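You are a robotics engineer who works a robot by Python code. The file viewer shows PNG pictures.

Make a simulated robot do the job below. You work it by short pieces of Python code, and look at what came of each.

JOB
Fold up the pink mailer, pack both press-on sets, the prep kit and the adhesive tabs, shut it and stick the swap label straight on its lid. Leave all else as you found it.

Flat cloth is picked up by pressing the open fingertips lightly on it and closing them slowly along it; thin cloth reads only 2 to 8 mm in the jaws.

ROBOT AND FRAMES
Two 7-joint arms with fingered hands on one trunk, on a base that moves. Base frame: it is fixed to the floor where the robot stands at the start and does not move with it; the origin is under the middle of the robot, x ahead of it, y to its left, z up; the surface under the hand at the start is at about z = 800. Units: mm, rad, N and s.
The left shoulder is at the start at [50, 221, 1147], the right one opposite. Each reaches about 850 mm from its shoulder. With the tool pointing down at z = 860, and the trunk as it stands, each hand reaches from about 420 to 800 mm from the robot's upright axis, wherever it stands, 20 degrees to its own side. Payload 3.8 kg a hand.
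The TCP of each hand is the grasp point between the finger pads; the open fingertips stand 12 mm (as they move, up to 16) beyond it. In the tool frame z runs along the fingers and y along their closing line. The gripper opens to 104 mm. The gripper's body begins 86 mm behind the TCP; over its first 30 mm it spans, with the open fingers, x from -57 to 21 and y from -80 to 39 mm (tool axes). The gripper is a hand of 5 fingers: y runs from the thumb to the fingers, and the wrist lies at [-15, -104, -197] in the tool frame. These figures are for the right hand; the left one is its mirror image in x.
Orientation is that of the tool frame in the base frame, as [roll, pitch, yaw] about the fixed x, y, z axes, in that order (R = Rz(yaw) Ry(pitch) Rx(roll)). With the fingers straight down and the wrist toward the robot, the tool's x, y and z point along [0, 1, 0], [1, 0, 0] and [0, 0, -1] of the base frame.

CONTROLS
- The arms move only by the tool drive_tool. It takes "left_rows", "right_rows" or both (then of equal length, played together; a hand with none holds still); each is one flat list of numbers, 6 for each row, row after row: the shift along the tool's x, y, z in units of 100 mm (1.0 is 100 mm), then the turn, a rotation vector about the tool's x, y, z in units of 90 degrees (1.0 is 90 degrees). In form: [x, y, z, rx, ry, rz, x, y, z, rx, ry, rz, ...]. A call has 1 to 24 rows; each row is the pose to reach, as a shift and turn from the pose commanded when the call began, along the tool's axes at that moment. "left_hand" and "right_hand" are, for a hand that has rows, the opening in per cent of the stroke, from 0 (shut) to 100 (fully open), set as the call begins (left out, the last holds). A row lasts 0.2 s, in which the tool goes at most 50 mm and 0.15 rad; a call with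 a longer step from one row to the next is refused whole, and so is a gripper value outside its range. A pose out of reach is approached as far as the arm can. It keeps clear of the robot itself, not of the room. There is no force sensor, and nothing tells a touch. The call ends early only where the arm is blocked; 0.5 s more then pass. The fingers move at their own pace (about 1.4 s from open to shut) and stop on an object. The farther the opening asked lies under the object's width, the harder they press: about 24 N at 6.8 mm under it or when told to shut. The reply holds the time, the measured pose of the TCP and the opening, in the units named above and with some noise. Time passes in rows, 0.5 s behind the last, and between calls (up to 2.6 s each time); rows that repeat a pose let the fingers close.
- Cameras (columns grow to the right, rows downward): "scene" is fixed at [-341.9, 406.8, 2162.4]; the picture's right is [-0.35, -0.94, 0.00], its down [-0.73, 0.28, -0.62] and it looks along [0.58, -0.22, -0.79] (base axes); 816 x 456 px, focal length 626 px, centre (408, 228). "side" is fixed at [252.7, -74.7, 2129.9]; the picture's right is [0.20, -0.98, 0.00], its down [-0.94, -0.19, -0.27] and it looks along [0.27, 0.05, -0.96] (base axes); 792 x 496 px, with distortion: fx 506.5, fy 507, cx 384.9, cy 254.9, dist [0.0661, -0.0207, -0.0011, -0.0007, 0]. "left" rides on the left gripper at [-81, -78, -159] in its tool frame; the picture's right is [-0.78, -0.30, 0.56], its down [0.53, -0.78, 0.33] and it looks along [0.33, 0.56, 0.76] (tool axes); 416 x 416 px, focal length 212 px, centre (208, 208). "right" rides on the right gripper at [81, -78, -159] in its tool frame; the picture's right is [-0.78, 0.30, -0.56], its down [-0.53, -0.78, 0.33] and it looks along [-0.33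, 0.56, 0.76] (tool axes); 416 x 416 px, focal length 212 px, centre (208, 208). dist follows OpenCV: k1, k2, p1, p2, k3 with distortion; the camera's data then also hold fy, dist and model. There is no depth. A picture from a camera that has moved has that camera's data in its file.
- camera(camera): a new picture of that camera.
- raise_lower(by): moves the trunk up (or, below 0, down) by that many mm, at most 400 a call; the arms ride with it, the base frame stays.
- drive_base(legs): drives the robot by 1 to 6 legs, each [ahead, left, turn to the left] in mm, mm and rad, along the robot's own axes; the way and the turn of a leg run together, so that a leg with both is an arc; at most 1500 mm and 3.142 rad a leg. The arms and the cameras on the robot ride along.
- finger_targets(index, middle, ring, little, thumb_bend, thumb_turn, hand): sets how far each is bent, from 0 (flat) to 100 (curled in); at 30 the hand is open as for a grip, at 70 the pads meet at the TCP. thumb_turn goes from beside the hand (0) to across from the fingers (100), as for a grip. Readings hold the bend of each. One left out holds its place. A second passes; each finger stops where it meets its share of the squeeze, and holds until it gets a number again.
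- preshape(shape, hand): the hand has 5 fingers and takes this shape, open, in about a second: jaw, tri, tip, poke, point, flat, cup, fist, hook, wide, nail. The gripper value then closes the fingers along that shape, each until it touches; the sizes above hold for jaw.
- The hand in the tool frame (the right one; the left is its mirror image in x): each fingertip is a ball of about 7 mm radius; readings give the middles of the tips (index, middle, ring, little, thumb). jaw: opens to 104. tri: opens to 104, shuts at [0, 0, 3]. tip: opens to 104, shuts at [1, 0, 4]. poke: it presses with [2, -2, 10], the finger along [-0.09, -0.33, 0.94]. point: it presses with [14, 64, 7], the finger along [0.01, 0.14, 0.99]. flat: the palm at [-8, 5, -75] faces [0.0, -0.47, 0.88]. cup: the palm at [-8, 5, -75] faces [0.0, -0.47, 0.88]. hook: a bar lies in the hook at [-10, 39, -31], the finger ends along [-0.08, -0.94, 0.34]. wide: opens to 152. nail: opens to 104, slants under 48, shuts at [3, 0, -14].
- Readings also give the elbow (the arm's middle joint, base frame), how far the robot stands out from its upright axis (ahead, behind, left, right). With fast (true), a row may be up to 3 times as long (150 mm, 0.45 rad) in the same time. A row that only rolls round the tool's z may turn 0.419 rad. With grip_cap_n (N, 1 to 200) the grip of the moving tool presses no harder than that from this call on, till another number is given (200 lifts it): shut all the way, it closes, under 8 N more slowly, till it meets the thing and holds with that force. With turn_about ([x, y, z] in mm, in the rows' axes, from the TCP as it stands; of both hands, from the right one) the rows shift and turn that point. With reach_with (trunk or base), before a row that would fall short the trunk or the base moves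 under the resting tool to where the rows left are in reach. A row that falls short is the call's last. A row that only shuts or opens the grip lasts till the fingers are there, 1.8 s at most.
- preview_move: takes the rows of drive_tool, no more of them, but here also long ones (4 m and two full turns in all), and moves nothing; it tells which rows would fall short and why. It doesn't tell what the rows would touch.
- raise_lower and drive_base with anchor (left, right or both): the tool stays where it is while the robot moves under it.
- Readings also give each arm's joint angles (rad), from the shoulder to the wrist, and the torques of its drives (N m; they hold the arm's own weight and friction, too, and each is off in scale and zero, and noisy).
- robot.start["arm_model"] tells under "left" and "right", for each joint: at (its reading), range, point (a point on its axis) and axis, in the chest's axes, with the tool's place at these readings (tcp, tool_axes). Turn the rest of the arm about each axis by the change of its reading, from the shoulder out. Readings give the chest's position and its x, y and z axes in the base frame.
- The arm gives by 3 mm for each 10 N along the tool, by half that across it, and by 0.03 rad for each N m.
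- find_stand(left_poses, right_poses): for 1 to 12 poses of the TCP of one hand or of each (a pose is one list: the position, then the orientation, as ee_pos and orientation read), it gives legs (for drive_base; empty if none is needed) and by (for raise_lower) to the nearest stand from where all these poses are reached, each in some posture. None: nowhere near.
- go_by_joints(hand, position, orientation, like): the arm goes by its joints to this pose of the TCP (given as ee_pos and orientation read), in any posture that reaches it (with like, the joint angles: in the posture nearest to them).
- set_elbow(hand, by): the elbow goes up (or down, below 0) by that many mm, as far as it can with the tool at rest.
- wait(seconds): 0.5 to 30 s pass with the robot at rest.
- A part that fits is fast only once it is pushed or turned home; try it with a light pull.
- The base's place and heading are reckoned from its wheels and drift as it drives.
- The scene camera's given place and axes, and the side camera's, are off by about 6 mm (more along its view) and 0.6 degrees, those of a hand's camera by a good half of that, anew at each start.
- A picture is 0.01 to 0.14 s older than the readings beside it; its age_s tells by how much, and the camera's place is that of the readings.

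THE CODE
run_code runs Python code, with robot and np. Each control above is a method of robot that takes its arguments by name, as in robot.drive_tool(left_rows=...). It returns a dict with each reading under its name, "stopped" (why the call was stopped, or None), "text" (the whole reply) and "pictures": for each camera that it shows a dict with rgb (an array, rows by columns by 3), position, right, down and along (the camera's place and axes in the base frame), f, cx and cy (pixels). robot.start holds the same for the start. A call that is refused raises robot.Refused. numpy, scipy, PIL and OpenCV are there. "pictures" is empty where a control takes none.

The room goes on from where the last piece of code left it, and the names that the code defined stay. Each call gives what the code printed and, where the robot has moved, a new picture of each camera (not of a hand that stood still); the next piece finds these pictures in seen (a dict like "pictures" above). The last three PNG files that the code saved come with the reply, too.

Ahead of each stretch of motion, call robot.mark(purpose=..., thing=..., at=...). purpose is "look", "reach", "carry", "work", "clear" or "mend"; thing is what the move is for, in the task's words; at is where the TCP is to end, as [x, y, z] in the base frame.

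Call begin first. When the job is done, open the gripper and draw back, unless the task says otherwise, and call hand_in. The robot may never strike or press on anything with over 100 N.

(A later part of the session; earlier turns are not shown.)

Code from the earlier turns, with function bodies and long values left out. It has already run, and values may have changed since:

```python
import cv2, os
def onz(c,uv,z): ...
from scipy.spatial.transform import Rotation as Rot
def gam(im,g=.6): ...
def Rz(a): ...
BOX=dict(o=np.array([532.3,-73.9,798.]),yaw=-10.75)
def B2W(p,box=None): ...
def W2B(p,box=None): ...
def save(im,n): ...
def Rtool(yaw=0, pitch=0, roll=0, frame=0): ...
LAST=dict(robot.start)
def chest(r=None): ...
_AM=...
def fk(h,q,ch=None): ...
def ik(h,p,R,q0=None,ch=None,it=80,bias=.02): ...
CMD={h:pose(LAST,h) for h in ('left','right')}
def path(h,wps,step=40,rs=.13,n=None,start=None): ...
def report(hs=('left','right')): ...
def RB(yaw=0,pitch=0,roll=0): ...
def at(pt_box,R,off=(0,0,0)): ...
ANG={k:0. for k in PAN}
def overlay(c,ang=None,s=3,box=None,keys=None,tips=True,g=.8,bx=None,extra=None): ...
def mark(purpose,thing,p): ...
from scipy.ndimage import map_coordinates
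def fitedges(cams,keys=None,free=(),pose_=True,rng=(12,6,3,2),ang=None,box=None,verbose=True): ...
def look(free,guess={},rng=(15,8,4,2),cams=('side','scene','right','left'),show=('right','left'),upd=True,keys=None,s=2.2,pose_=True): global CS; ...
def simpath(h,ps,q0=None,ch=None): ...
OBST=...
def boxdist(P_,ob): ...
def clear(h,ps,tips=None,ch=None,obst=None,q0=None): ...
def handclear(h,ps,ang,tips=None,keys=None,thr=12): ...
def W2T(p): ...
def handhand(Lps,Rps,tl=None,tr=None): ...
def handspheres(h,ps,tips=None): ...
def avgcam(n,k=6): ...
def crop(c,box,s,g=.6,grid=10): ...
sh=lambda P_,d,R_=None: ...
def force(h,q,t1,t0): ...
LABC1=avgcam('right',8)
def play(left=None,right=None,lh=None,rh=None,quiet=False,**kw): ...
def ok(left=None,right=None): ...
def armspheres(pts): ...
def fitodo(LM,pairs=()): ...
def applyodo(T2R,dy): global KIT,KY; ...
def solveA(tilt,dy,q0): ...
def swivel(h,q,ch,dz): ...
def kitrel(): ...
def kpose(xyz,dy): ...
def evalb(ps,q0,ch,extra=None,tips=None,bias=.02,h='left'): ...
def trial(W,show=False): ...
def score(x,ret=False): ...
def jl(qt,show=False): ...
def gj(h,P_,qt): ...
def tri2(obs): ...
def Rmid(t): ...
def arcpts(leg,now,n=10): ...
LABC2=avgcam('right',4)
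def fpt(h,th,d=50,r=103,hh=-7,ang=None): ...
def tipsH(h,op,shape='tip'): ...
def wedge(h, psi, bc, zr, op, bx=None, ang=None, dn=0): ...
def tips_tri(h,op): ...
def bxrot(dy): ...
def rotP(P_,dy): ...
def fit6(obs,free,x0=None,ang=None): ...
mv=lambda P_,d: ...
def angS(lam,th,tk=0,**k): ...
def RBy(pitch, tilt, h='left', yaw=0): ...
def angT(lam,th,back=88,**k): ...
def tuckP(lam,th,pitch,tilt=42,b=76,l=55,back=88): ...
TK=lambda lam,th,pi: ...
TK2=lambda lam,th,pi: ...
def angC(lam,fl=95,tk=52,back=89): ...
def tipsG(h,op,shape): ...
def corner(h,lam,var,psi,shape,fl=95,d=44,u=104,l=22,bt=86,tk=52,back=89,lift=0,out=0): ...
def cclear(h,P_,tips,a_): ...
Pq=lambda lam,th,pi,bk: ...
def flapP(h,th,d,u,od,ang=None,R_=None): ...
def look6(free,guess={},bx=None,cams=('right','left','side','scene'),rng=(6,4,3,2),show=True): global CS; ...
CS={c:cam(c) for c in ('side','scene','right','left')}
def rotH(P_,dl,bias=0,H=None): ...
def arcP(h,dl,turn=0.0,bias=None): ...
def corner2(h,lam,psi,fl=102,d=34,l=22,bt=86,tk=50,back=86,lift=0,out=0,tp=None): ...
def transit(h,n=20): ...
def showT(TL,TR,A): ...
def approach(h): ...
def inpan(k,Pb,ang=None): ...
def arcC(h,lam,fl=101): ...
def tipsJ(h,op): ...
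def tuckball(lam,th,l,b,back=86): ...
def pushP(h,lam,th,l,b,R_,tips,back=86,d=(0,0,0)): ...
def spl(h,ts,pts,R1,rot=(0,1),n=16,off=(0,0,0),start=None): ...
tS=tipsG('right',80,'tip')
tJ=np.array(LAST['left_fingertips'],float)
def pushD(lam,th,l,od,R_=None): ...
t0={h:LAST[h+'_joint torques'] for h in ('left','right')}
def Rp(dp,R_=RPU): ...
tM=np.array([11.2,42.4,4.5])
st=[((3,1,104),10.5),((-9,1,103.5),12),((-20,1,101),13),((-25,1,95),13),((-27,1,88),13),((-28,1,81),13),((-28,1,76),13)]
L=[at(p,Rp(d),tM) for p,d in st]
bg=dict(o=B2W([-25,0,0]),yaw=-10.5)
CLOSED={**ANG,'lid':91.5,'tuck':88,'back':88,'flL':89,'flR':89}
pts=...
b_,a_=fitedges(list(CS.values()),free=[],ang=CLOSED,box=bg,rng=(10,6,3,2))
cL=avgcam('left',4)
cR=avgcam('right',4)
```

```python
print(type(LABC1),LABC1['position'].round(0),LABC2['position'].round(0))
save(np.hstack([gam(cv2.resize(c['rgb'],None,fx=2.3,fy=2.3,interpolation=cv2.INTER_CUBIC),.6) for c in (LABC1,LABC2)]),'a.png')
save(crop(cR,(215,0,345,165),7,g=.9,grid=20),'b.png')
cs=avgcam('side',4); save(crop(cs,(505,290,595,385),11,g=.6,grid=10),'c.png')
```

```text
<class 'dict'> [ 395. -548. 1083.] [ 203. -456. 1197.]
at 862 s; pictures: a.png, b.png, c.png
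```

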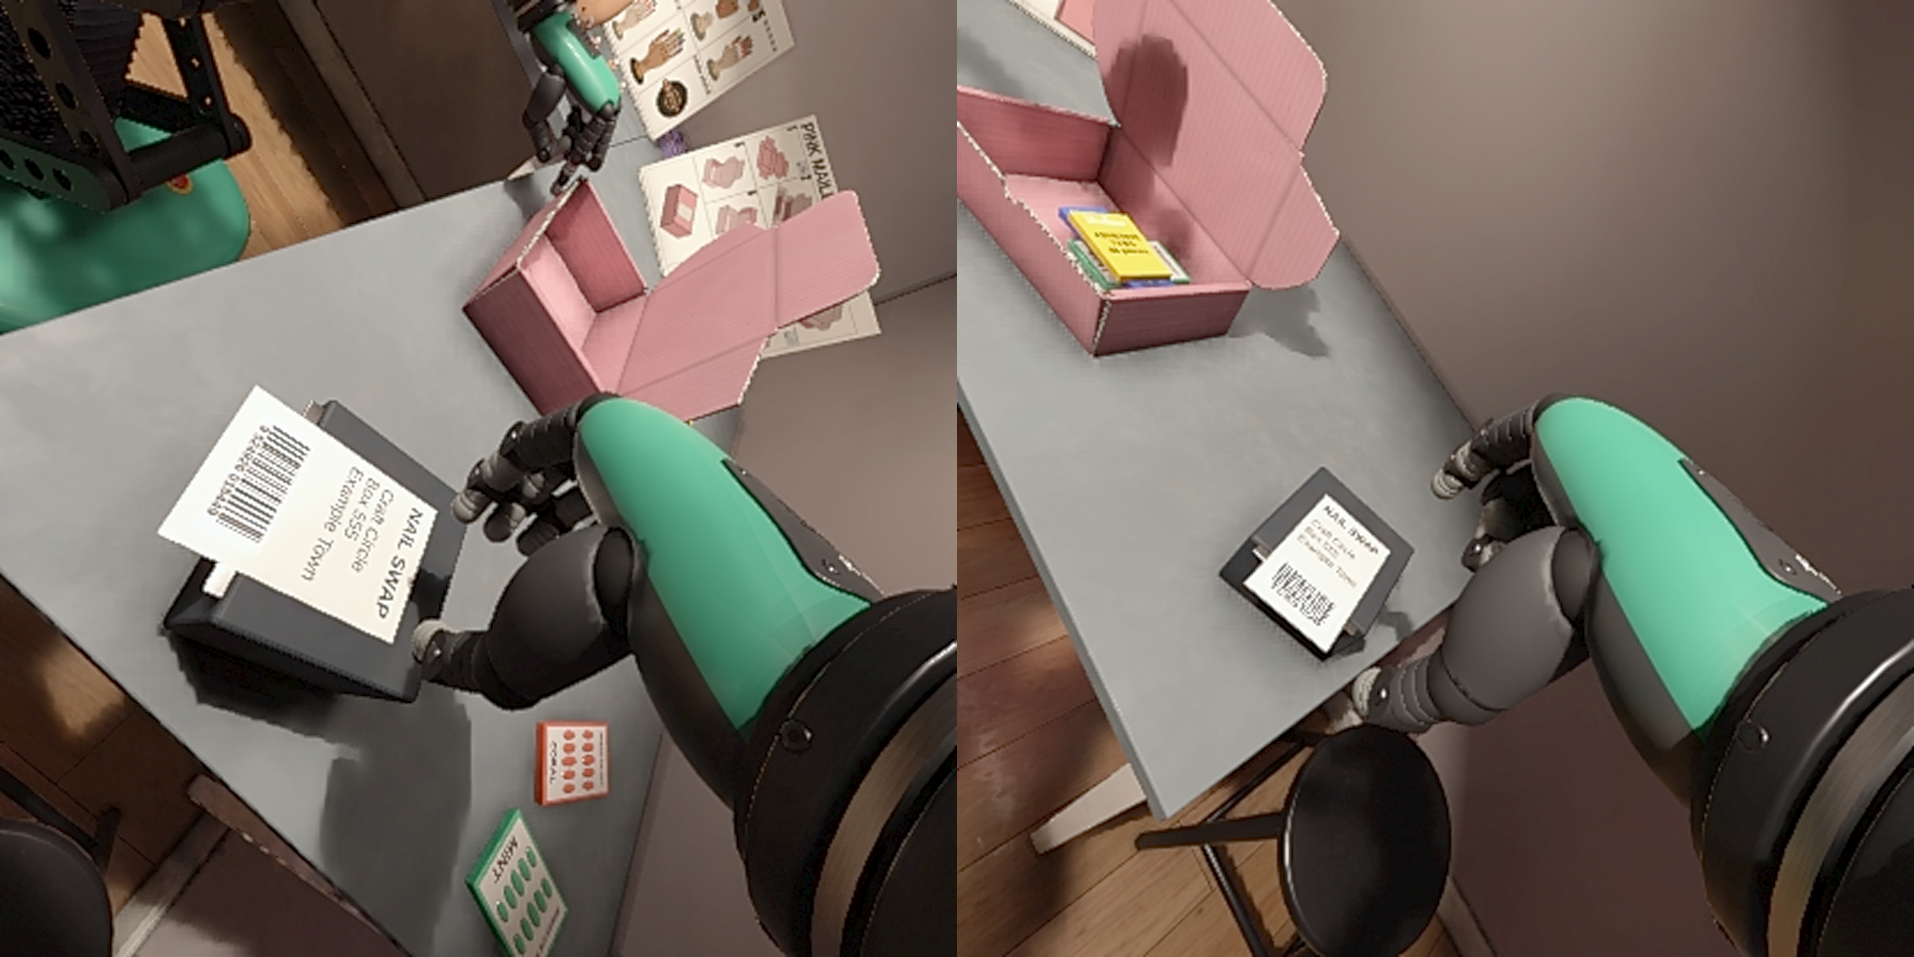

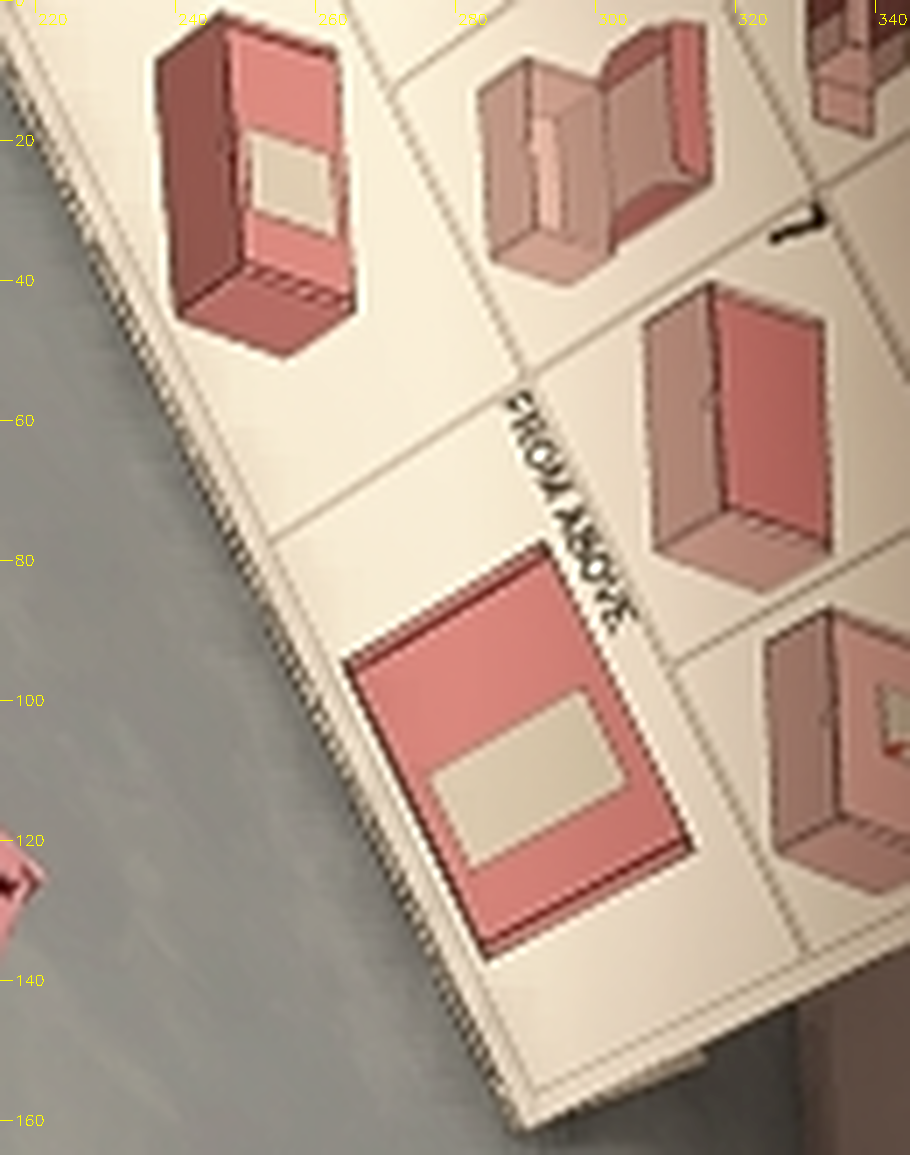

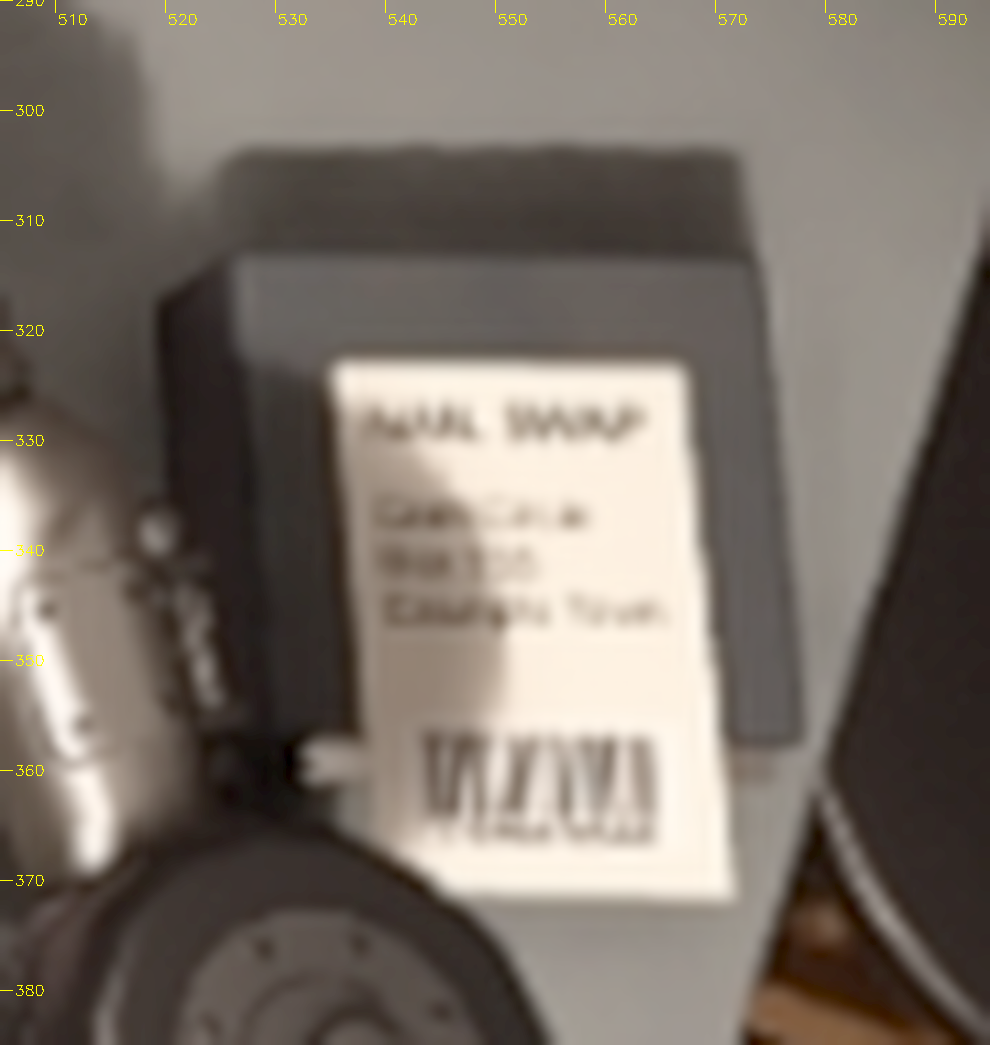

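```python
cR=avgcam('right',8)
f=lambda p:np.array([215+p[0]/7,p[1]/7])
boxq=np.float32([f(p) for p in [(345,660),(545,542),(693,848),(487,957)]])  # front-left, back-left, back-right, front-right
dst=np.float32([[0,152],[0,0],[240,0],[240,152]])
Hm=cv2.getPerspectiveTransform(boxq,dst)
lab=np.float32([f(p) for p in [(430,775),(585,688),(627,783),(473,868)]]); print(cv2.perspectiveTransform(lab[None],Hm)[0].round(1))
S=np.array([[2.2,0,900],[0,2.2,1150],[0,0,1]])@Hm@np.array([[1,0,.5],[0,1,.5],[0,0,1]])
im=cv2.warpPerspective(cR['rgb'],S,(1700,1600),flags=cv2.INTER_LANCZOS4); save(im,'a.png')
```

```text
[[104.1 133.7]
 [104.3  17.5]
 [177.6  19.8]
 [178.3 134.7]]
at 862 s; pictures: a.png
```

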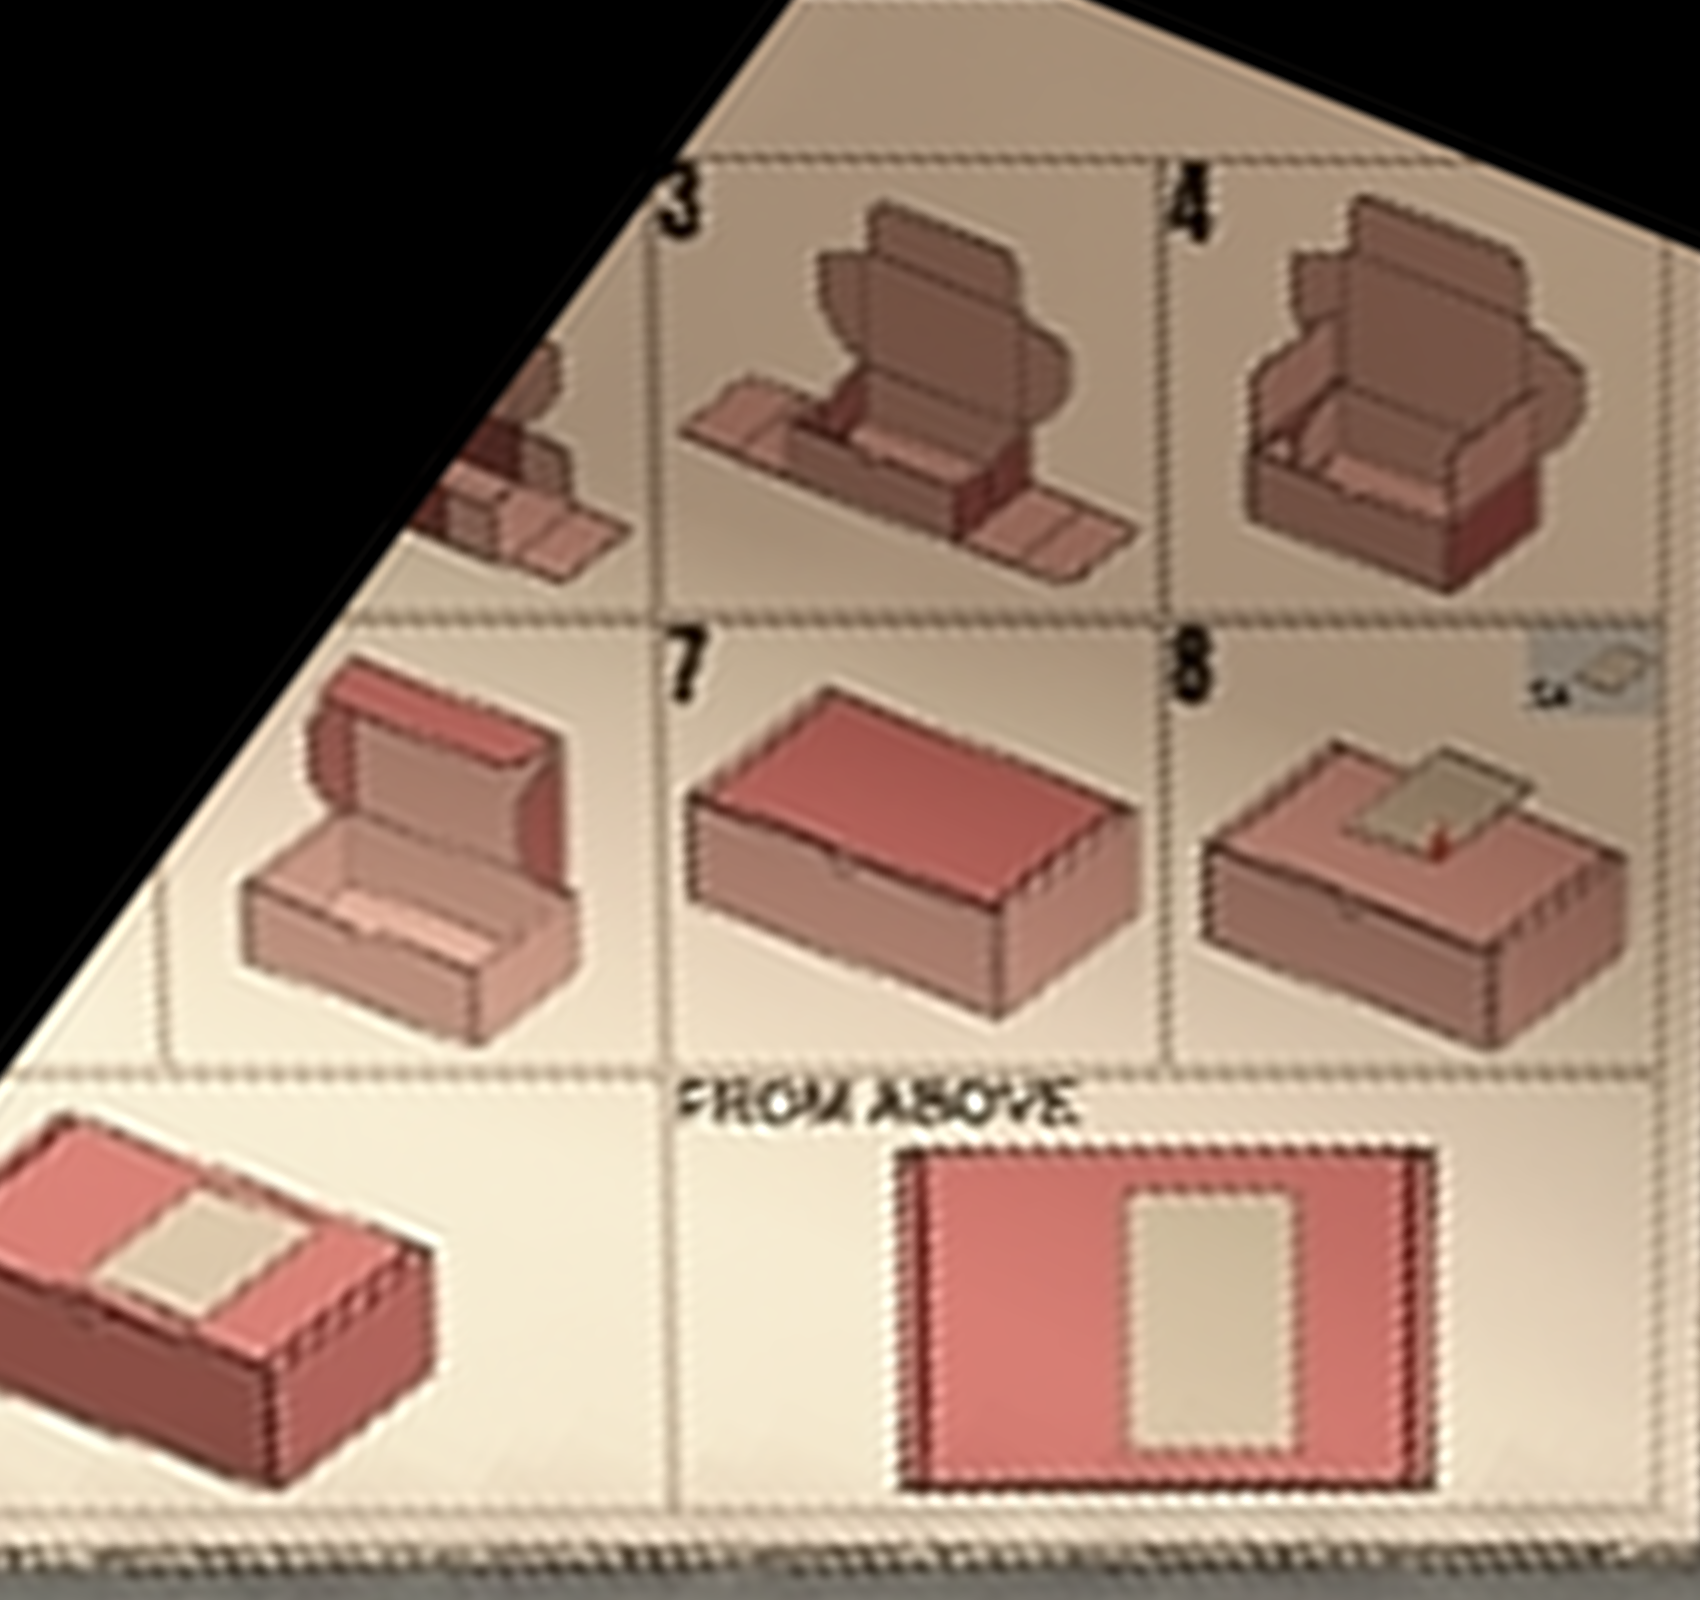

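```python
print(OBST.keys()); print(OBST.get('printer'), {k:v for k,v in OBST.items() if 'lab' in k or 'print' in k})
def whitequad(c,guess,thr=None,ch=2):
    # sub-pixel edges of the bright label; returns corner pixels
    I=c['rgb'].astype(float)[...,ch]; G=np.array(guess,float)
    for it in range(3):
        Ls=[]
        for A,B in zip(G,np.roll(G,-1,0)):
            t=(B-A)/np.linalg.norm(B-A); n=np.array([t[1],-t[0]]); n*=np.sign((A-G.mean(0))@n); P=[]
            for s in np.linspace(.08,.92,30):
                p=A+(B-A)*s; o=np.linspace(-3,3,61); v=map_coordinates(I,[p[1]+n[1]*o-.5,p[0]+n[0]*o-.5],order=3)
                hi,lo=v[:12].mean(),v[-12:].mean()
                if hi-lo<35: continue
                j=np.flatnonzero(v>(hi+lo)/2).max(); P.append(p+n*o[j])
            P=np.array(P)
            if len(P)<5: Ls.append((A,t)); continue
            vx,vy,x0,y0=cv2.fitLine(np.float32(P),cv2.DIST_L1,0,.01,.01).ravel(); Ls.append((np.array([x0,y0]),np.array([vx,vy])))
        G=np.array([(lambda a,b:a[0]+a[1]*np.linalg.solve(np.c_[a[1],-b[1]],b[0]-a[0])[0])(Ls[i-1],Ls[i]) for i in range(4)])
    return G
g2=whitequad(LABC2,[((1326-957)/2.3,493/2.3),((1396-957)/2.3,549/2.3),((1326-957)/2.3,651/2.3),((1243-957)/2.3,586/2.3)])
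g1=whitequad(LABC1,[(435/2.3,511/2.3),(392/2.3,643/2.3),(158/2.3,533/2.3),(257/2.3,385/2.3)])
gs=whitequad(cs,[(535,322.7),(567.3,322.7),(571.8,372),(538.6,371)])
print(g1.round(1),g2.round(1),gs.round(1))
for z in (866,872,878):
    for n_,c,g in(('C1',LABC1,g1),('C2',LABC2,g2),('side',cs,gs)):
        Q=np.array([onz(c,u,z) for u in g])[:,:2]; print(z,n_,Q.round(0).tolist(),[round(np.linalg.norm(a-b),1) for a,b in zip(Q,np.roll(Q,-1,0))],'yaw',np.degrees(np.arctan2(*(Q[0]+Q[1]-Q[2]-Q[3])[::-1])).round(1))
```

```text
dict_keys(['stand', 'label', 'display', 'sidetable', 'palm', 'wristpiece', 'bottles', 'disc', 'table', 'card'])
None {'label': (array([ 455.5, -451.5,  868. ]), 12.0, array([60., 42.,  6.]))}
[[189.9 222.1]
 [170.4 279.9]
 [ 68.4 231.7]
 [111.6 167.3]] [[160.9 215. ]
 [188.3 239.8]
 [160.6 283.7]
 [124.9 253.6]] [[535.4 323.1]
 [566.9 323.4]
 [571.7 371.7]
 [539.4 370.7]]
866 C1 [[513.0, -394.0], [528.0, -472.0], [412.0, -494.0], [397.0, -417.0]] [np.float64(79.1), np.float64(118.2), np.float64(78.7), np.float64(118.0)] yaw 11.1
866 C2 [[513.0, -399.0], [527.0, -476.0], [411.0, -499.0], [396.0, -422.0]] [np.float64(78.7), np.float64(118.7), np.float64(78.8), np.float64(118.7)] yaw 11.0
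866 side [[512.0, -402.0], [527.0, -478.0], [413.0, -500.0], [399.0, -424.0]] [np.float64(77.5), np.float64(116.5), np.float64(77.0), np.float64(115.3)] yaw 11.2
872 C1 [[509.0, -398.0], [524.0, -474.0], [411.0, -496.0], [397.0, -421.0]] [np.float64(76.9), np.float64(114.9), np.float64(76.5), np.float64(114.8)] yaw 11.1
872 C2 [[507.0, -400.0], [522.0, -476.0], [407.0, -498.0], [393.0, -422.0]] [np.float64(77.3), np.float64(116.6), np.float64(77.4), np.float64(116.5)] yaw 11.0
872 side [[511.0, -400.0], [526.0, -476.0], [412.0, -498.0], [398.0, -423.0]] [np.float64(77.1), np.float64(115.9), np.float64(76.7), np.float64(114.8)] yaw 11.2
878 C1 [[506.0, -403.0], [521.0, -476.0], [411.0, -497.0], [397.0, -424.0]] [np.float64(74.8), np.float64(111.7), np.float64(74.3), np.float64(111.5)] yaw 11.1
878 C2 [[501.0, -401.0], [516.0, -476.0], [403.0, -498.0], [389.0, -423.0]] [np.float64(75.8), np.float64(114.4), np.float64(76.0), np.float64(114.3)] yaw 11.0
878 side [[510.0, -399.0], [525.0, -474.0], [411.0, -496.0], [398.0, -421.0]] [np.float64(76.7), np.float64(115.4), np.float64(76.3), np.float64(114.2)] yaw 11.2
at 862 s; pictures: none, as the robot has not moved
```

```python
LAB=dict(o=np.array([456.3,-449.8,874.]),yaw=11.1); LL,LW=114.3,76.2
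OBST['printer']=(LAB['o']*[1,1,0]+Rz(11.1)@[28,0,0]+[0,0,835],11.1,np.array([54.,56,38])); OBST['label']=(LAB['o'].copy(),11.1,np.array([57.,38,1]))
print(OBST['table'])
def Rgrip(yaw,pitch,dl): return Rtool(yaw,pitch,0,0)@Rot.from_euler('y',dl,degrees=True).as_matrix()
def graspP(dl,pitch=72,back=0,up=0,ins=9.5,lab=None):
    lab=lab or LAB; R_=Rgrip(lab['yaw'],pitch,dl); p=lab['o']+Rz(lab['yaw'])@[-LL/2+ins-back,0,up]; return (p-R_@[0,0,3.5],R_)
def layP(dl,slope=18,ins=9.5,up=0,b=-21):
    R_=Rgrip(BOX['yaw'],90-slope,dl); s=np.radians(slope); p=B2W([LL/2-(LL-ins)*np.cos(s),b,76+(LL-ins)*np.sin(s)+up]); return (p-R_@[0,0,3.5],R_)
t30=tipsG('right',30,'tip'); print(Rgrip(0,72,15)[:,2].round(2))
for dl in (0,15,28):
    G=graspP(dl); Y=layP(dl)
    ps=path('right',[sh(CMD['right'],[15,-10,110]),mv(graspP(dl,back=40),[0,0,110]),graspP(dl,back=50,up=5),G,mv(G,[0,0,70]),mv(Y,[0,0,40]),Y])
    o=simpath('right',ps); Q=np.array([x[0] for x in o]); iG=int(np.argmin([np.linalg.norm(p[0]-G[0]) for p in ps]))
    print(dl,'n',len(ps),'err',round(max(x[1] for x in o),1),'q4max',Q[:,3].max().round(2),'q6',Q[:,5].min().round(2),Q[:,5].max().round(2),'q2',Q[:,1].min().round(2),Q[:,1].max().round(2))
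    for i in (iG,-1): print('   q',Q[i].round(2),'elbow',o[i][3][3].round(0),'wrist',o[i][3][5].round(0))
    _=clear('right',ps,tips=t30)
```

```text
(array([731.28705795, 154.68263135, 783.        ]), -10.75, array([300., 736.,  15.]))
[ 0.92  0.26 -0.3 ]
0 n 33 err 433.8 q4max 2.49 q6 -1.15 1.99 q2 0.3 2.55
   q [ 2.58  2.55 -2.55  1.85  2.84 -0.79 -2.28] elbow [ -83. -437.  953.] wrist [ 220. -551.  894.]
   q [ 1.04  0.3  -1.86  1.85  2.09  1.98 -1.48] elbow [ 269. -315.  959.] wrist [233.  -0. 869.]
right n 33 ikerr 433.8 q [ 1.04  0.3  -1.86  1.85  2.09  1.98 -1.48] elbow [ 269. -315.  959.] min elbow z 927 {('stand', 'hand'): (18, 19, 38), ('label', 'hand'): (-4, 19, 38), ('printer', 'hand'): (22, 19, 38)}
15 n 33 err 487.6 q4max 2.49 q6 -1.16 1.92 q2 0.38 2.55
   q [ 2.68  2.55 -2.55  1.65  2.84 -1.   -2.01] elbow [ -62. -437.  940.] wrist [ 221. -590.  869.]
   q [ 1.26  0.38 -2.09  1.97  2.2   1.92 -1.18] elbow [ 295. -343. 1009.] wrist [233. -53. 866.]
right n 33 ikerr 487.6 q [ 1.26  0.38 -2.09  1.97  2.2   1.92 -1.18] elbow [ 295. -343. 1009.] min elbow z 934 {('stand', 'hand'): (18, 18, 18), ('label', 'hand'): (5, 19, 38), ('table', 'hand'): (38, 18, 12), ('printer', 'hand'): (21, 18, 18)}
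28 n 33 err 505.9 q4max 2.49 q6 -1.28 1.99 q2 0.4 2.55
   q [ 2.85  2.55 -2.55  1.45  2.74 -1.25 -1.78] elbow [ -26. -437.  924.] wrist [ 236. -623.  853.]
   q [ 2.16  1.23 -2.55  2.49  1.76  1.99 -1.72] elbow [ 162. -528. 1172.] wrist [ 273. -256. 1022.]
right n 33 ikerr 505.9 q [ 2.16  1.23 -2.55  2.49  1.76  1.99 -1.72] elbow [ 162. -528. 1172.] min elbow z 924 {('stand', 'hand'): (18, 18, 18), ('label', 'hand'): (5, 18, 44), ('table', 'hand'): (43, 18, 12), ('printer', 'hand'): (21, 18, 18)}
at 862 s; pictures: none, as the robot has not moved
```

```python
def Rgrip(yaw,slope,dl,top):
    R_=Rtool(yaw,90-slope,0,0)
    if top: return R_@Rot.from_euler('z',180,degrees=True).as_matrix()@Rot.from_euler('y',-dl,degrees=True).as_matrix()
    return R_@Rot.from_euler('y',dl,degrees=True).as_matrix()
def graspP(dl,top,slope=18,back=0,up=0,ins=9.5,side=0,lab=None):
    lab=lab or LAB; R_=Rgrip(lab['yaw'],slope,dl,top); p=lab['o']+Rz(lab['yaw'])@[-LL/2+ins,side,up]; z=R_[:,2]*[1,1,0]; z/=np.linalg.norm(z); return (p-R_@[0,0,3.5]-z*back,R_)
def layP(dl,top,slope=18,ins=9.5,up=0,b=-21,side=0):
    R_=Rgrip(BOX['yaw'],slope,dl,top); s=np.radians(slope); p=B2W([LL/2-(LL-ins)*np.cos(s),b+side,76+(LL-ins)*np.sin(s)+up]); return (p-R_@[0,0,3.5],R_)
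rng_=np.random.default_rng(0)
def allik(h,P_,n=40):
    m=_AM[h]; out=[]
    for k in range(n):
        q0=rng_.uniform(m['rg'][:,0],m['rg'][:,1])*.8+m['rg'].mean(1)*.2
        q,e,er,pts=ik(h,P_[0],P_[1],q0=q0,it=50,bias=.02)
        if e<1 and er<.5 and not any(np.abs(q-o[0]).max()<.5 for o in out): out.append((q,pts[3],float((np.minimum(q-m['rg'][:,0],m['rg'][:,1]-q)).min())))
    return sorted(out,key=lambda o:-o[2])
for top,dl in ((0,0),(0,20),(1,0),(1,25),(1,50)):
    for nm,P_ in (('grasp',graspP(dl,top)),('lay',layP(dl,top))):
        print(top,dl,nm,'z',P_[1][:,2].round(2))
        for q,el,mg in allik('right',P_,24)[:4]: print('     ',q.round(2),el.round(0),round(mg,2))
print(LAST['right_joint angles'])
```

```text
0 0 grasp z [ 0.93  0.18 -0.31]
      [ 0.65  1.63 -1.65  1.82  1.41  1.44 -0.11] [  55. -552. 1133.] 0.57
      [-0.31  0.09  0.73  1.82 -0.76  0.92  1.26] [ -57. -306.  875.] 0.5
      [-0.78  0.82  0.36  1.82  0.6   0.86  0.28] [ -86. -480. 1008.] 0.37
      [-0.1  -0.09  0.92  1.82  2.07 -1.12 -1.7 ] [  -5. -255.  857.] 0.31
0 0 lay z [ 0.93 -0.18 -0.31]
      [ 0.31  0.25 -1.17  1.85  1.51  1.37 -1.62] [ 109. -305.  862.] 0.64
      [ 0.39  0.28 -1.25  1.86 -1.57 -1.44  1.52] [ 129. -313.  868.] 0.56
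      [-0.24 -0.17 -0.68  1.85  0.82  0.8  -1.34] [ -35. -192.  872.] 0.23
0 20 grasp z [ 0.81  0.51 -0.29]
      [-0.47  0.67  0.45  1.57 -0.11  1.06  1.08] [ -56. -450.  949.] 0.68
      [-0.18  0.28  0.75  1.57 -0.77  1.24  1.5 ] [ -16. -358.  877.] 0.68
      [ 0.24  1.57 -1.17  1.57  1.12  1.47  0.34] [  65. -550. 1119.] 0.54
      [-0.67  1.03  0.25  1.57  0.46  1.12  0.7 ] [ -35. -513. 1025.] 0.48
0 20 lay z [ 0.94  0.17 -0.29]
      [ 0.15  0.41 -0.99  2.    1.42  0.96 -1.3 ] [  67. -352.  868.] 0.52
      [ 0.3   0.49 -1.14  2.   -1.6  -1.1   1.83] [ 104. -371.  880.] 0.52
      [-0.22  0.07 -0.63  2.    0.88  0.55 -1.04] [ -32. -261.  863.] 0.47
      [ 1.25  0.45 -2.08  2.    2.13  1.83 -1.12] [ 288. -361. 1009.] 0.18
1 0 grasp z [ 0.93  0.18 -0.31]
      [ 2.15 -0.15  2.23  2.27 -1.04 -1.27  0.71] [ 322. -236. 1251.] 0.24
      [ 1.15  2.   -1.52  2.27 -1.87  0.47  0.25] [ -29. -537. 1197.] 0.24
      [-0.57  0.7   0.73  2.27 -2.08  1.22 -0.16] [ -72. -462.  971.] 0.24
      [ 0.29  2.17 -0.91  2.27  0.78 -0.1  -2.14] [  47. -513. 1291.] 0.24
1 0 lay z [ 0.93 -0.18 -0.31]
      [ 1.81  0.23 -1.87  2.02 -2.17  1.55  2.06] [ 339. -296. 1163.] 0.46
      [ 1.21  0.27 -1.41  2.02  0.51 -1.91 -1.46] [ 305. -307. 1011.] 0.1
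      [ 0.17 -0.36 -0.73  2.02  2.41  1.77  0.57] [  79. -136.  880.] 0.04
1 25 grasp z [ 0.76  0.58 -0.28]
      [ 1.74  1.96 -1.93  1.97 -1.13  0.85 -0.83] [ -34. -540. 1133.] 0.55
      [ 1.18  1.93 -1.52  1.97 -0.89  0.7  -0.96] [ -12. -543. 1184.] 0.55
      [-0.59  0.9   0.77  1.97 -1.54  1.27 -0.71] [ -44. -501. 1008.] 0.55
      [-0.47  0.82  0.75  1.97  1.53 -1.37  2.43] [ -38. -486.  982.] 0.55
1 25 lay z [ 0.93  0.25 -0.28]
      [ 2.11  0.4  -2.17  2.25  0.83 -0.99 -1.16] [ 312. -349. 1238.] 0.26
      [ 1.48  0.6  -1.64  2.25 -2.48  1.36  1.56] [ 299. -399. 1084.] 0.26
      [ 1.51  0.6  -1.67  2.25  0.67 -1.34 -1.56] [ 301. -398. 1091.] 0.26
      [ 1.    0.55 -1.23  2.25  0.47 -1.56 -1.9 ] [ 255. -386.  979.] 0.26
1 50 grasp z [ 0.45  0.87 -0.2 ]
      [ 1.19  1.7  -1.48  1.57 -0.68  1.17 -1.43] [  45. -552. 1151.] 0.83
      [-0.51  1.24  0.54  1.57 -1.07  1.41 -1.23] [  22. -540. 1066.] 0.6
      [-0.23  1.04  0.5   1.57  1.83 -1.6   1.99] [  25. -518. 1010.] 0.41
      [ 0.79  1.71 -1.14  1.57  2.53 -1.14  1.67] [  52. -551. 1164.] 0.33
1 50 lay z [ 0.74  0.64 -0.2 ]
      [ 1.89  0.81 -2.07  2.28  0.78 -0.64 -1.83] [ 269. -451. 1169.] 0.23
      [ 1.36  0.9  -1.55  2.28 -2.32  0.87  0.99] [ 243. -467. 1075.] 0.23
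      [ 1.24  0.89 -1.43  2.28  0.82 -0.92 -2.21] [ 236. -466. 1055.] 0.23
      [ 0.56  0.63 -0.76  2.28 -2.43  1.27  0.52] [ 171. -412.  927.] 0.23
[1.449, 0.401, -1.393, 1.122, 1.721, -0.995, -0.812]
at 862 s; pictures: none, as the robot has not moved
```

```python
DL=12
def family(h,P_,q,zs):
    out=[]
    for z in zs:
        for k in range(6):
            q=swivel(h,q,chest(),np.clip(z-fk(h,q,chest())[2][3][2],-40,40))
        out.append((q.copy(),fk(h,q,chest())[2][3]))
    return out
PG=graspP(DL,0,back=55,up=25); qg,_,_,_=ik('right',PG[0],PG[1],q0=[0.4,1.6,-1.4,1.8,1.3,1.4,0.1],bias=0)
for q,el in family('right',PG,qg,[1130,1080,1040,1000,960]): print(q.round(2),el.round(0))
Y=layP(DL,0); qy,_,_,_=ik('right',Y[0],Y[1],q0=[0.15,0.41,-0.99,2.,1.42,0.96,-1.3],bias=0)
for q,el in family('right',Y,qy,[870,900,940,980,1020]): print(q.round(2),el.round(0))
```

```text
[ 1.61  1.89 -2.44  1.76  0.97  1.34  0.31] [ -26. -542. 1130.]
[ 2.01  2.13 -2.59  1.76  0.66  1.15  0.49] [ -78. -515. 1080.]
[ 2.18  2.3  -2.58  1.76  0.41  1.06  0.67] [-102. -487. 1040.]
[ 2.33  2.46 -2.54  1.76  0.14  1.01  0.86] [-113. -456. 1000.]
[ 2.47  2.63 -2.48  1.76 -0.14  1.01  1.08] [-112. -419.  960.]
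[ 0.29  0.39 -1.15  1.95  1.54  1.2  -1.45] [ 103. -345.  870.]
[ 0.59  0.47 -1.44  1.95  1.73  1.45 -1.44] [ 171. -364.  900.]
[ 0.88  0.47 -1.72  1.95  1.92  1.68 -1.38] [ 231. -363.  940.]
[ 1.12  0.41 -1.95  1.95  2.1   1.86 -1.29] [ 274. -349.  980.]
[ 1.32  0.32 -2.14  1.95  2.29  2.02 -1.17] [ 306. -324. 1020.]
at 862 s; pictures: none, as the robot has not moved
```

```python
OBST['box']=(BOX['o']+[0,0,38],BOX['yaw'],np.array([78.,120,38]))
def jpath(h,q0,q1,tips,n=21,verbose=False):
    ch=chest(); best={}; P=[]
    for t in np.linspace(0,1,n):
        q=np.array(q0)+(np.array(q1)-np.array(q0))*t; p,R_,pts,_=fk(h,q,ch); P.append(p)
        for part,(C,r) in (('hand',handspheres(h,(p,R_),tips)),('arm',armspheres(pts))):
            for k,ob in OBST.items():
                d=(boxdist(C,ob)-r).min()
                if d<best.get((k,part),(1e9,))[0]: best[(k,part)]=(round(d),round(t,2))
        if verbose: print(round(t,2),p.round(0),'el',pts[3].round(0),'wr',pts[5].round(0),R_[:,2].round(2))
    P=np.array(P); u=(P[-1]-P[0])/np.linalg.norm(P[-1]-P[0]); dev=np.linalg.norm((P-P[0])-np.outer((P-P[0])@u,u),axis=1).max()
    return round(dev),round(min(P[0,2],P[-1,2])-P[:,2].min()),round(np.linalg.norm(np.diff(P,axis=0),axis=1).sum()),{k:v for k,v in best.items() if v[0]<50}
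for nm,S in (('near',at([100,-60,200],RB(65,5,0))),('mid',at([20,-200,230],RB(35,20,0))),('far',(np.array([450,-380,1010.]),Rtool(20,35,0,0)))):
    ps=path('right',[sh(CMD['right'],[12,-5,60]),S]); o=simpath('right',ps); qs=o[-1][0]; print(nm,qs.round(2),o[-1][3][3].round(0),len(ps))
    for up,back in ((25,55),(70,50)):
        PG=graspP(DL,0,back=back,up=up)
        for q0 in ([-0.47,0.67,0.45,1.57,-0.11,1.06,1.08],[-.67,1.03,.25,1.57,.46,1.12,.7],[0.1,1.45,-1.1,1.7,1.2,1.4,.2]):
            qg,e,_,pts=ik('right',PG[0],PG[1],q0=q0,bias=0); print('   ',up,qg.round(2),pts[3].round(0),jpath('right',qs,qg,t30))
```

```text
near [ 1.65  0.7  -1.38  1.55  1.6  -1.   -0.12] [ 292. -423. 1136.] 5
    25 [-0.7   0.55  0.65  1.76 -0.08  1.    1.03] [-114. -427.  968.] (147, 0, 676, {('stand', 'hand'): (-21, np.float64(0.65)), ('label', 'hand'): (-30, np.float64(0.7)), ('table', 'hand'): (9, np.float64(0.8)), ('printer', 'hand'): (-17, np.float64(0.65)), ('stand', 'arm'): (20, np.float64(0.6)), ('label', 'arm'): (11, np.float64(0.65)), ('table', 'arm'): (39, np.float64(0.8)), ('printer', 'arm'): (25, np.float64(0.6))})
    25 [-1.    0.88  0.55  1.76  0.47  1.08  0.62] [ -97. -495. 1050.] (159, 50, 648, {('stand', 'hand'): (-45, np.float64(0.8)), ('label', 'hand'): (-21, np.float64(0.6)), ('table', 'hand'): (-5, np.float64(0.75)), ('printer', 'hand'): (-44, np.float64(0.8)), ('stand', 'arm'): (16, np.float64(0.5)), ('label', 'arm'): (11, np.float64(0.55)), ('table', 'arm'): (29, np.float64(0.7)), ('printer', 'arm'): (21, np.float64(0.5))})
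    25 [ 0.02  1.77 -1.16  1.76  1.3   1.65  0.16] [  66. -550. 1174.] (177, 89, 628, {('stand', 'hand'): (-48, np.float64(0.7)), ('label', 'hand'): (-35, np.float64(0.55)), ('table', 'hand'): (-13, np.float64(0.6)), ('printer', 'hand'): (-47, np.float64(0.7)), ('stand', 'arm'): (28, np.float64(0.45)), ('label', 'arm'): (12, np.float64(0.5)), ('printer', 'arm'): (31, np.float64(0.45))})
    70 [-0.76  0.56  0.74  1.88 -0.06  0.92  1.1 ] [-123. -432.  982.] (139, 0, 661, {('stand', 'hand'): (3, np.float64(0.65)), ('label', 'hand'): (-5, np.float64(0.7)), ('table', 'hand'): (40, np.float64(0.8)), ('printer', 'hand'): (6, np.float64(0.65)), ('stand', 'arm'): (38, np.float64(0.6)), ('label', 'arm'): (27, np.float64(0.65)), ('printer', 'arm'): (42, np.float64(0.6))})
    70 [-1.11  0.86  0.72  1.88  0.49  0.99  0.68] [-110. -493. 1068.] (154, 69, 643, {('stand', 'hand'): (-25, np.float64(0.65)), ('label', 'hand'): (-33, np.float64(0.65)), ('table', 'hand'): (22, np.float64(0.7)), ('printer', 'hand'): (-23, np.float64(0.6)), ('stand', 'arm'): (29, np.float64(0.5)), ('label', 'arm'): (21, np.float64(0.55)), ('printer', 'arm'): (33, np.float64(0.5))})
    70 [ 0.03  1.92 -1.17  1.88  1.36  1.66  0.18] [  70. -542. 1218.] (176, 111, 620, {('stand', 'hand'): (-43, np.float64(0.75)), ('label', 'hand'): (-30, np.float64(0.6)), ('table', 'hand'): (10, np.float64(0.55)), ('printer', 'hand'): (-42, np.float64(0.7)), ('stand', 'arm'): (46, np.float64(0.45)), ('label', 'arm'): (34, np.float64(0.5)), ('printer', 'arm'): (49, np.float64(0.45))})
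mid [ 1.58  1.42 -1.31  2.36  1.05 -0.84  0.73] [ 122. -543. 1143.] 10
    25 [-0.7   0.55  0.65  1.76 -0.08  1.    1.03] [-114. -427.  968.] (96, 0, 620, {('stand', 'hand'): (30, np.float64(0.95)), ('label', 'hand'): (16, np.float64(0.95)), ('printer', 'hand'): (33, np.float64(0.95))})
    25 [-1.    0.88  0.55  1.76  0.47  1.08  0.62] [ -97. -495. 1050.] (78, 0, 493, {('stand', 'hand'): (6, np.float64(0.9)), ('label', 'hand'): (5, np.float64(0.9)), ('table', 'hand'): (42, np.float64(0.85)), ('printer', 'hand'): (8, np.float64(0.9))})
    25 [ 0.02  1.77 -1.16  1.76  1.3   1.65  0.16] [  66. -550. 1174.] (91, 16, 399, {('stand', 'hand'): (-8, np.float64(0.8)), ('label', 'hand'): (-1, np.float64(0.8)), ('printer', 'hand'): (-4, np.float64(0.8))})
    70 [-0.76  0.56  0.74  1.88 -0.06  0.92  1.1 ] [-123. -432.  982.] (96, 0, 603, {})
    70 [-1.11  0.86  0.72  1.88  0.49  0.99  0.68] [-110. -493. 1068.] (63, 0, 485, {('stand', 'hand'): (46, np.float64(0.9)), ('label', 'hand'): (42, np.float64(0.95)), ('printer', 'hand'): (47, np.float64(0.9))})
    70 [ 0.03  1.92 -1.17  1.88  1.36  1.66  0.18] [  70. -542. 1218.] (83, 31, 374, {('stand', 'hand'): (13, np.float64(0.75)), ('label', 'hand'): (15, np.float64(0.8)), ('printer', 'hand'): (15, np.float64(0.75))})
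far [ 1.43  2.02 -1.47  2.33  1.8  -0.12 -0.26] [ -46. -534. 1176.] 11
    25 [-0.7   0.55  0.65  1.76 -0.08  1.    1.03] [-114. -427.  968.] (67, 0, 591, {('stand', 'hand'): (35, np.float64(0.95)), ('label', 'hand'): (24, np.float64(0.95)), ('printer', 'hand'): (38, np.float64(0.95))})
    25 [-1.    0.88  0.55  1.76  0.47  1.08  0.62] [ -97. -495. 1050.] (91, 0, 456, {('stand', 'hand'): (18, np.float64(0.9)), ('label', 'hand'): (8, np.float64(0.95)), ('table', 'hand'): (44, np.float64(0.85)), ('printer', 'hand'): (20, np.float64(0.9))})
    25 [ 0.02  1.77 -1.16  1.76  1.3   1.65  0.16] [  66. -550. 1174.] (79, 0, 249, {('stand', 'hand'): (16, np.float64(0.75)), ('label', 'hand'): (5, np.float64(0.85)), ('printer', 'hand'): (18, np.float64(0.75))})
    70 [-0.76  0.56  0.74  1.88 -0.06  0.92  1.1 ] [-123. -432.  982.] (61, 0, 594, {})
    70 [-1.11  0.86  0.72  1.88  0.49  0.99  0.68] [-110. -493. 1068.] (68, 0, 469, {('label', 'hand'): (47, np.float64(0.95))})
    70 [ 0.03  1.92 -1.17  1.88  1.36  1.66  0.18] [  70. -542. 1218.] (70, 0, 213, {('stand', 'hand'): (49, np.float64(0.75)), ('label', 'hand'): (43, np.float64(0.85))})
at 862 s; pictures: none, as the robot has not moved
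```

```python
PG=graspP(DL,0,back=50,up=65); qg,e,_,pts=ik('right',PG[0],PG[1],q0=[-0.76,0.56,0.74,1.88,-0.06,0.92,1.1],bias=0)
G=graspP(DL,0); Y=layP(DL,0)
ps=path('right',[graspP(DL,0,back=40,up=5),G,mv(G,[0,0,75]),mv(Y,[0,0,45]),Y],start=PG)
o=simpath('right',ps,q0=qg)
for x in o[::2]+o[-1:]: print(x[0].round(2),round(x[1],1),x[3][3].round(0))
_=clear('right',ps,tips=t30,q0=qg)
RLP=RB(-84,0,10); t40=tipsJ('left',42); LPp=at([48,-21,76+2.7+7],RLP,(t40[0]+t40[4])/2); print(W2B(LPp[0]+t40@RLP.T).round(1))
LW_=sh(LPp,[-5,85,70])
c0=W2B(CMD['left'][0]); TL=spl('left',[.2,.55,1],[c0+[0,0,34],[-30,30,150],W2B(LW_[0])],RLP,rot=(.15,1),n=12)
c0=W2B(CMD['right'][0]); S=at([20,-200,230],RB(35,20,0)); TR=spl('right',[.25,.6,1],[c0+[10,-4,55],[85,-85,195],W2B(S[0])],S[1],rot=(.15,1),n=12)
TP={'left':tipsJ('left',60),'right':tipsG('right',60,'tip')}
showT(TL,TR,ANG); print([handhand([a],[b],TP['left'],TP['right']) for a,b in zip(TL,TR)])
_=clear('left',TL+path('left',[LPp],start=TL[-1]),tips=t40); print(handhand([LPp],[Y],t40,t30))
qs=simpath('right',TR)[-1][0]; print(qs.round(2),jpath('right',qs,qg,t30))
ok(TL,TR)
```

```text
[-0.68  0.56  0.63  1.76 -0.08  0.97  1.03] 0.0 [-109. -429.  965.]
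[-0.55  0.59  0.52  1.73 -0.1   0.9   0.99] 0.0 [ -81. -433.  948.]
[-0.65  0.59  0.63  1.95 -0.08  0.74  1.05] 0.0 [-100. -436.  965.]
[-0.64  0.44  0.48  2.18 -0.15  0.53  0.91] 0.0 [-113. -396.  943.]
[-0.59  0.27  0.27  2.32 -0.25  0.35  0.74] 0.0 [-115. -346.  918.]
[-0.54  0.06  0.01  2.37 -0.39  0.24  0.53] 0.0 [-111. -277.  899.]
[-0.53 -0.21 -0.23  2.32 -0.54  0.24  0.31] 0.0 [-105. -190.  905.]
[-0.56 -0.38 -0.43  2.17 -0.45  0.33 -0.09] 16.0 [-103. -139.  924.]
[-0.47 -0.38 -0.45  1.95 -0.07  0.47 -0.47] 6.8 [ -83. -139.  912.]
[-0.47 -0.38 -0.45  1.95 -0.07  0.47 -0.47] 6.8 [ -83. -139.  912.]
right n 17 ikerr 23.1 q [-0.47 -0.38 -0.45  1.95 -0.07  0.47 -0.47] elbow [ -83. -139.  912.] min elbow z 898 {('stand', 'hand'): (17, 2, 38), ('label', 'hand'): (-2, 2, 38), ('printer', 'hand'): (21, 2, 38), ('box', 'hand'): (3, 16, 38)}
[[ 48.1 -49.6  84.7]
 [ 64.8 -47.9  87.2]
 [ 80.3 -47.3  94. ]
 [ 92.5 -46.  111.2]
 [ 47.9   7.6  86.7]]
left turn 77 max step 0.132
0 [-10. -13.  94.] [-82.   3.  77.] {'front': (-5.4, 38), 'lid': (6.0, 38), 'tuck': (6.0, 38)}
1 [-11. -14. 108.] [-82.   4.  91.] {'front': (8.3, 38)}
2 [-12. -17. 120.] [-80.  10. 104.] {}
3 [-12. -15. 132.] [-76.  21. 116.] {}
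4 [-11.  -9. 143.] [-70.  35. 128.] {}
5 [ -9.  -3. 151.] [-62.  49. 137.] {}
6 [ -7.   1. 154.] [-52.  60. 142.] {}
7 [ -2.   6. 155.] [-39.  70. 146.] {}
8 [  6.  10. 156.] [-23.  79. 149.] {}
9 [ 17.  15. 157.] [ -4.  88. 152.] {}
10 [ 30.  21. 156.] [ 18.  95. 155.] {}
11 [ 44.  26. 155.] [ 42. 102. 157.] {}
left n 12 ikerr 0.0 q [ 1.55  0.68 -1.31  1.46  1.86 -1.19 -1.01] elbow [ 289.  346. 1113.] min elbow z 1044 {('box', 'hand'): (-4, 0, 38)}
right turn 57 max step 0.098
0 [122.  24.  73.] [121. -51.  74.] {}
1 [126.  22.  91.] [124. -53.  92.] {}
2 [130.  20. 111.] [121. -54. 109.] {}
3 [130.  12. 133.] [114. -61. 128.] {}
4 [124.  -4. 157.] [101. -76. 149.] {}
5 [115. -26. 179.] [ 86. -94. 168.] {}
6 [105. -48. 196.] [  71. -113.  183.] {}
7 [ 96. -70. 208.] [  56. -131.  192.] {}
8 [ 87. -94. 219.] [  41. -151.  201.] {}
9 [  75. -120.  228.] [  25. -172.  208.] {}
10 [  63. -149.  235.] [   9. -195.  213.] {}
11 [  50. -179.  239.] [  -8. -220.  214.] {}
right n 12 ikerr 0.0 q [ 1.61  1.43 -1.34  2.36  1.05 -0.83  0.73] elbow [ 122. -543. 1144.] min elbow z 1085 {('box', 'hand'): (34, 0, 19)}
[98, 101, 95, 94, 88, 88, 94, 102, 114, 132, 155, 184]
left n 15 ikerr 0.0 q [ 1.47  0.5  -1.41  1.43  1.73 -1.02 -0.91] elbow [ 309.  300. 1085.] min elbow z 1044 {('box', 'hand'): (-5, 0, 38)}
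52
[ 1.61  1.43 -1.34  2.36  1.05 -0.83  0.73] (94, 0, 608, {})
every row is in reach
at 862 s; pictures: scene, side
```

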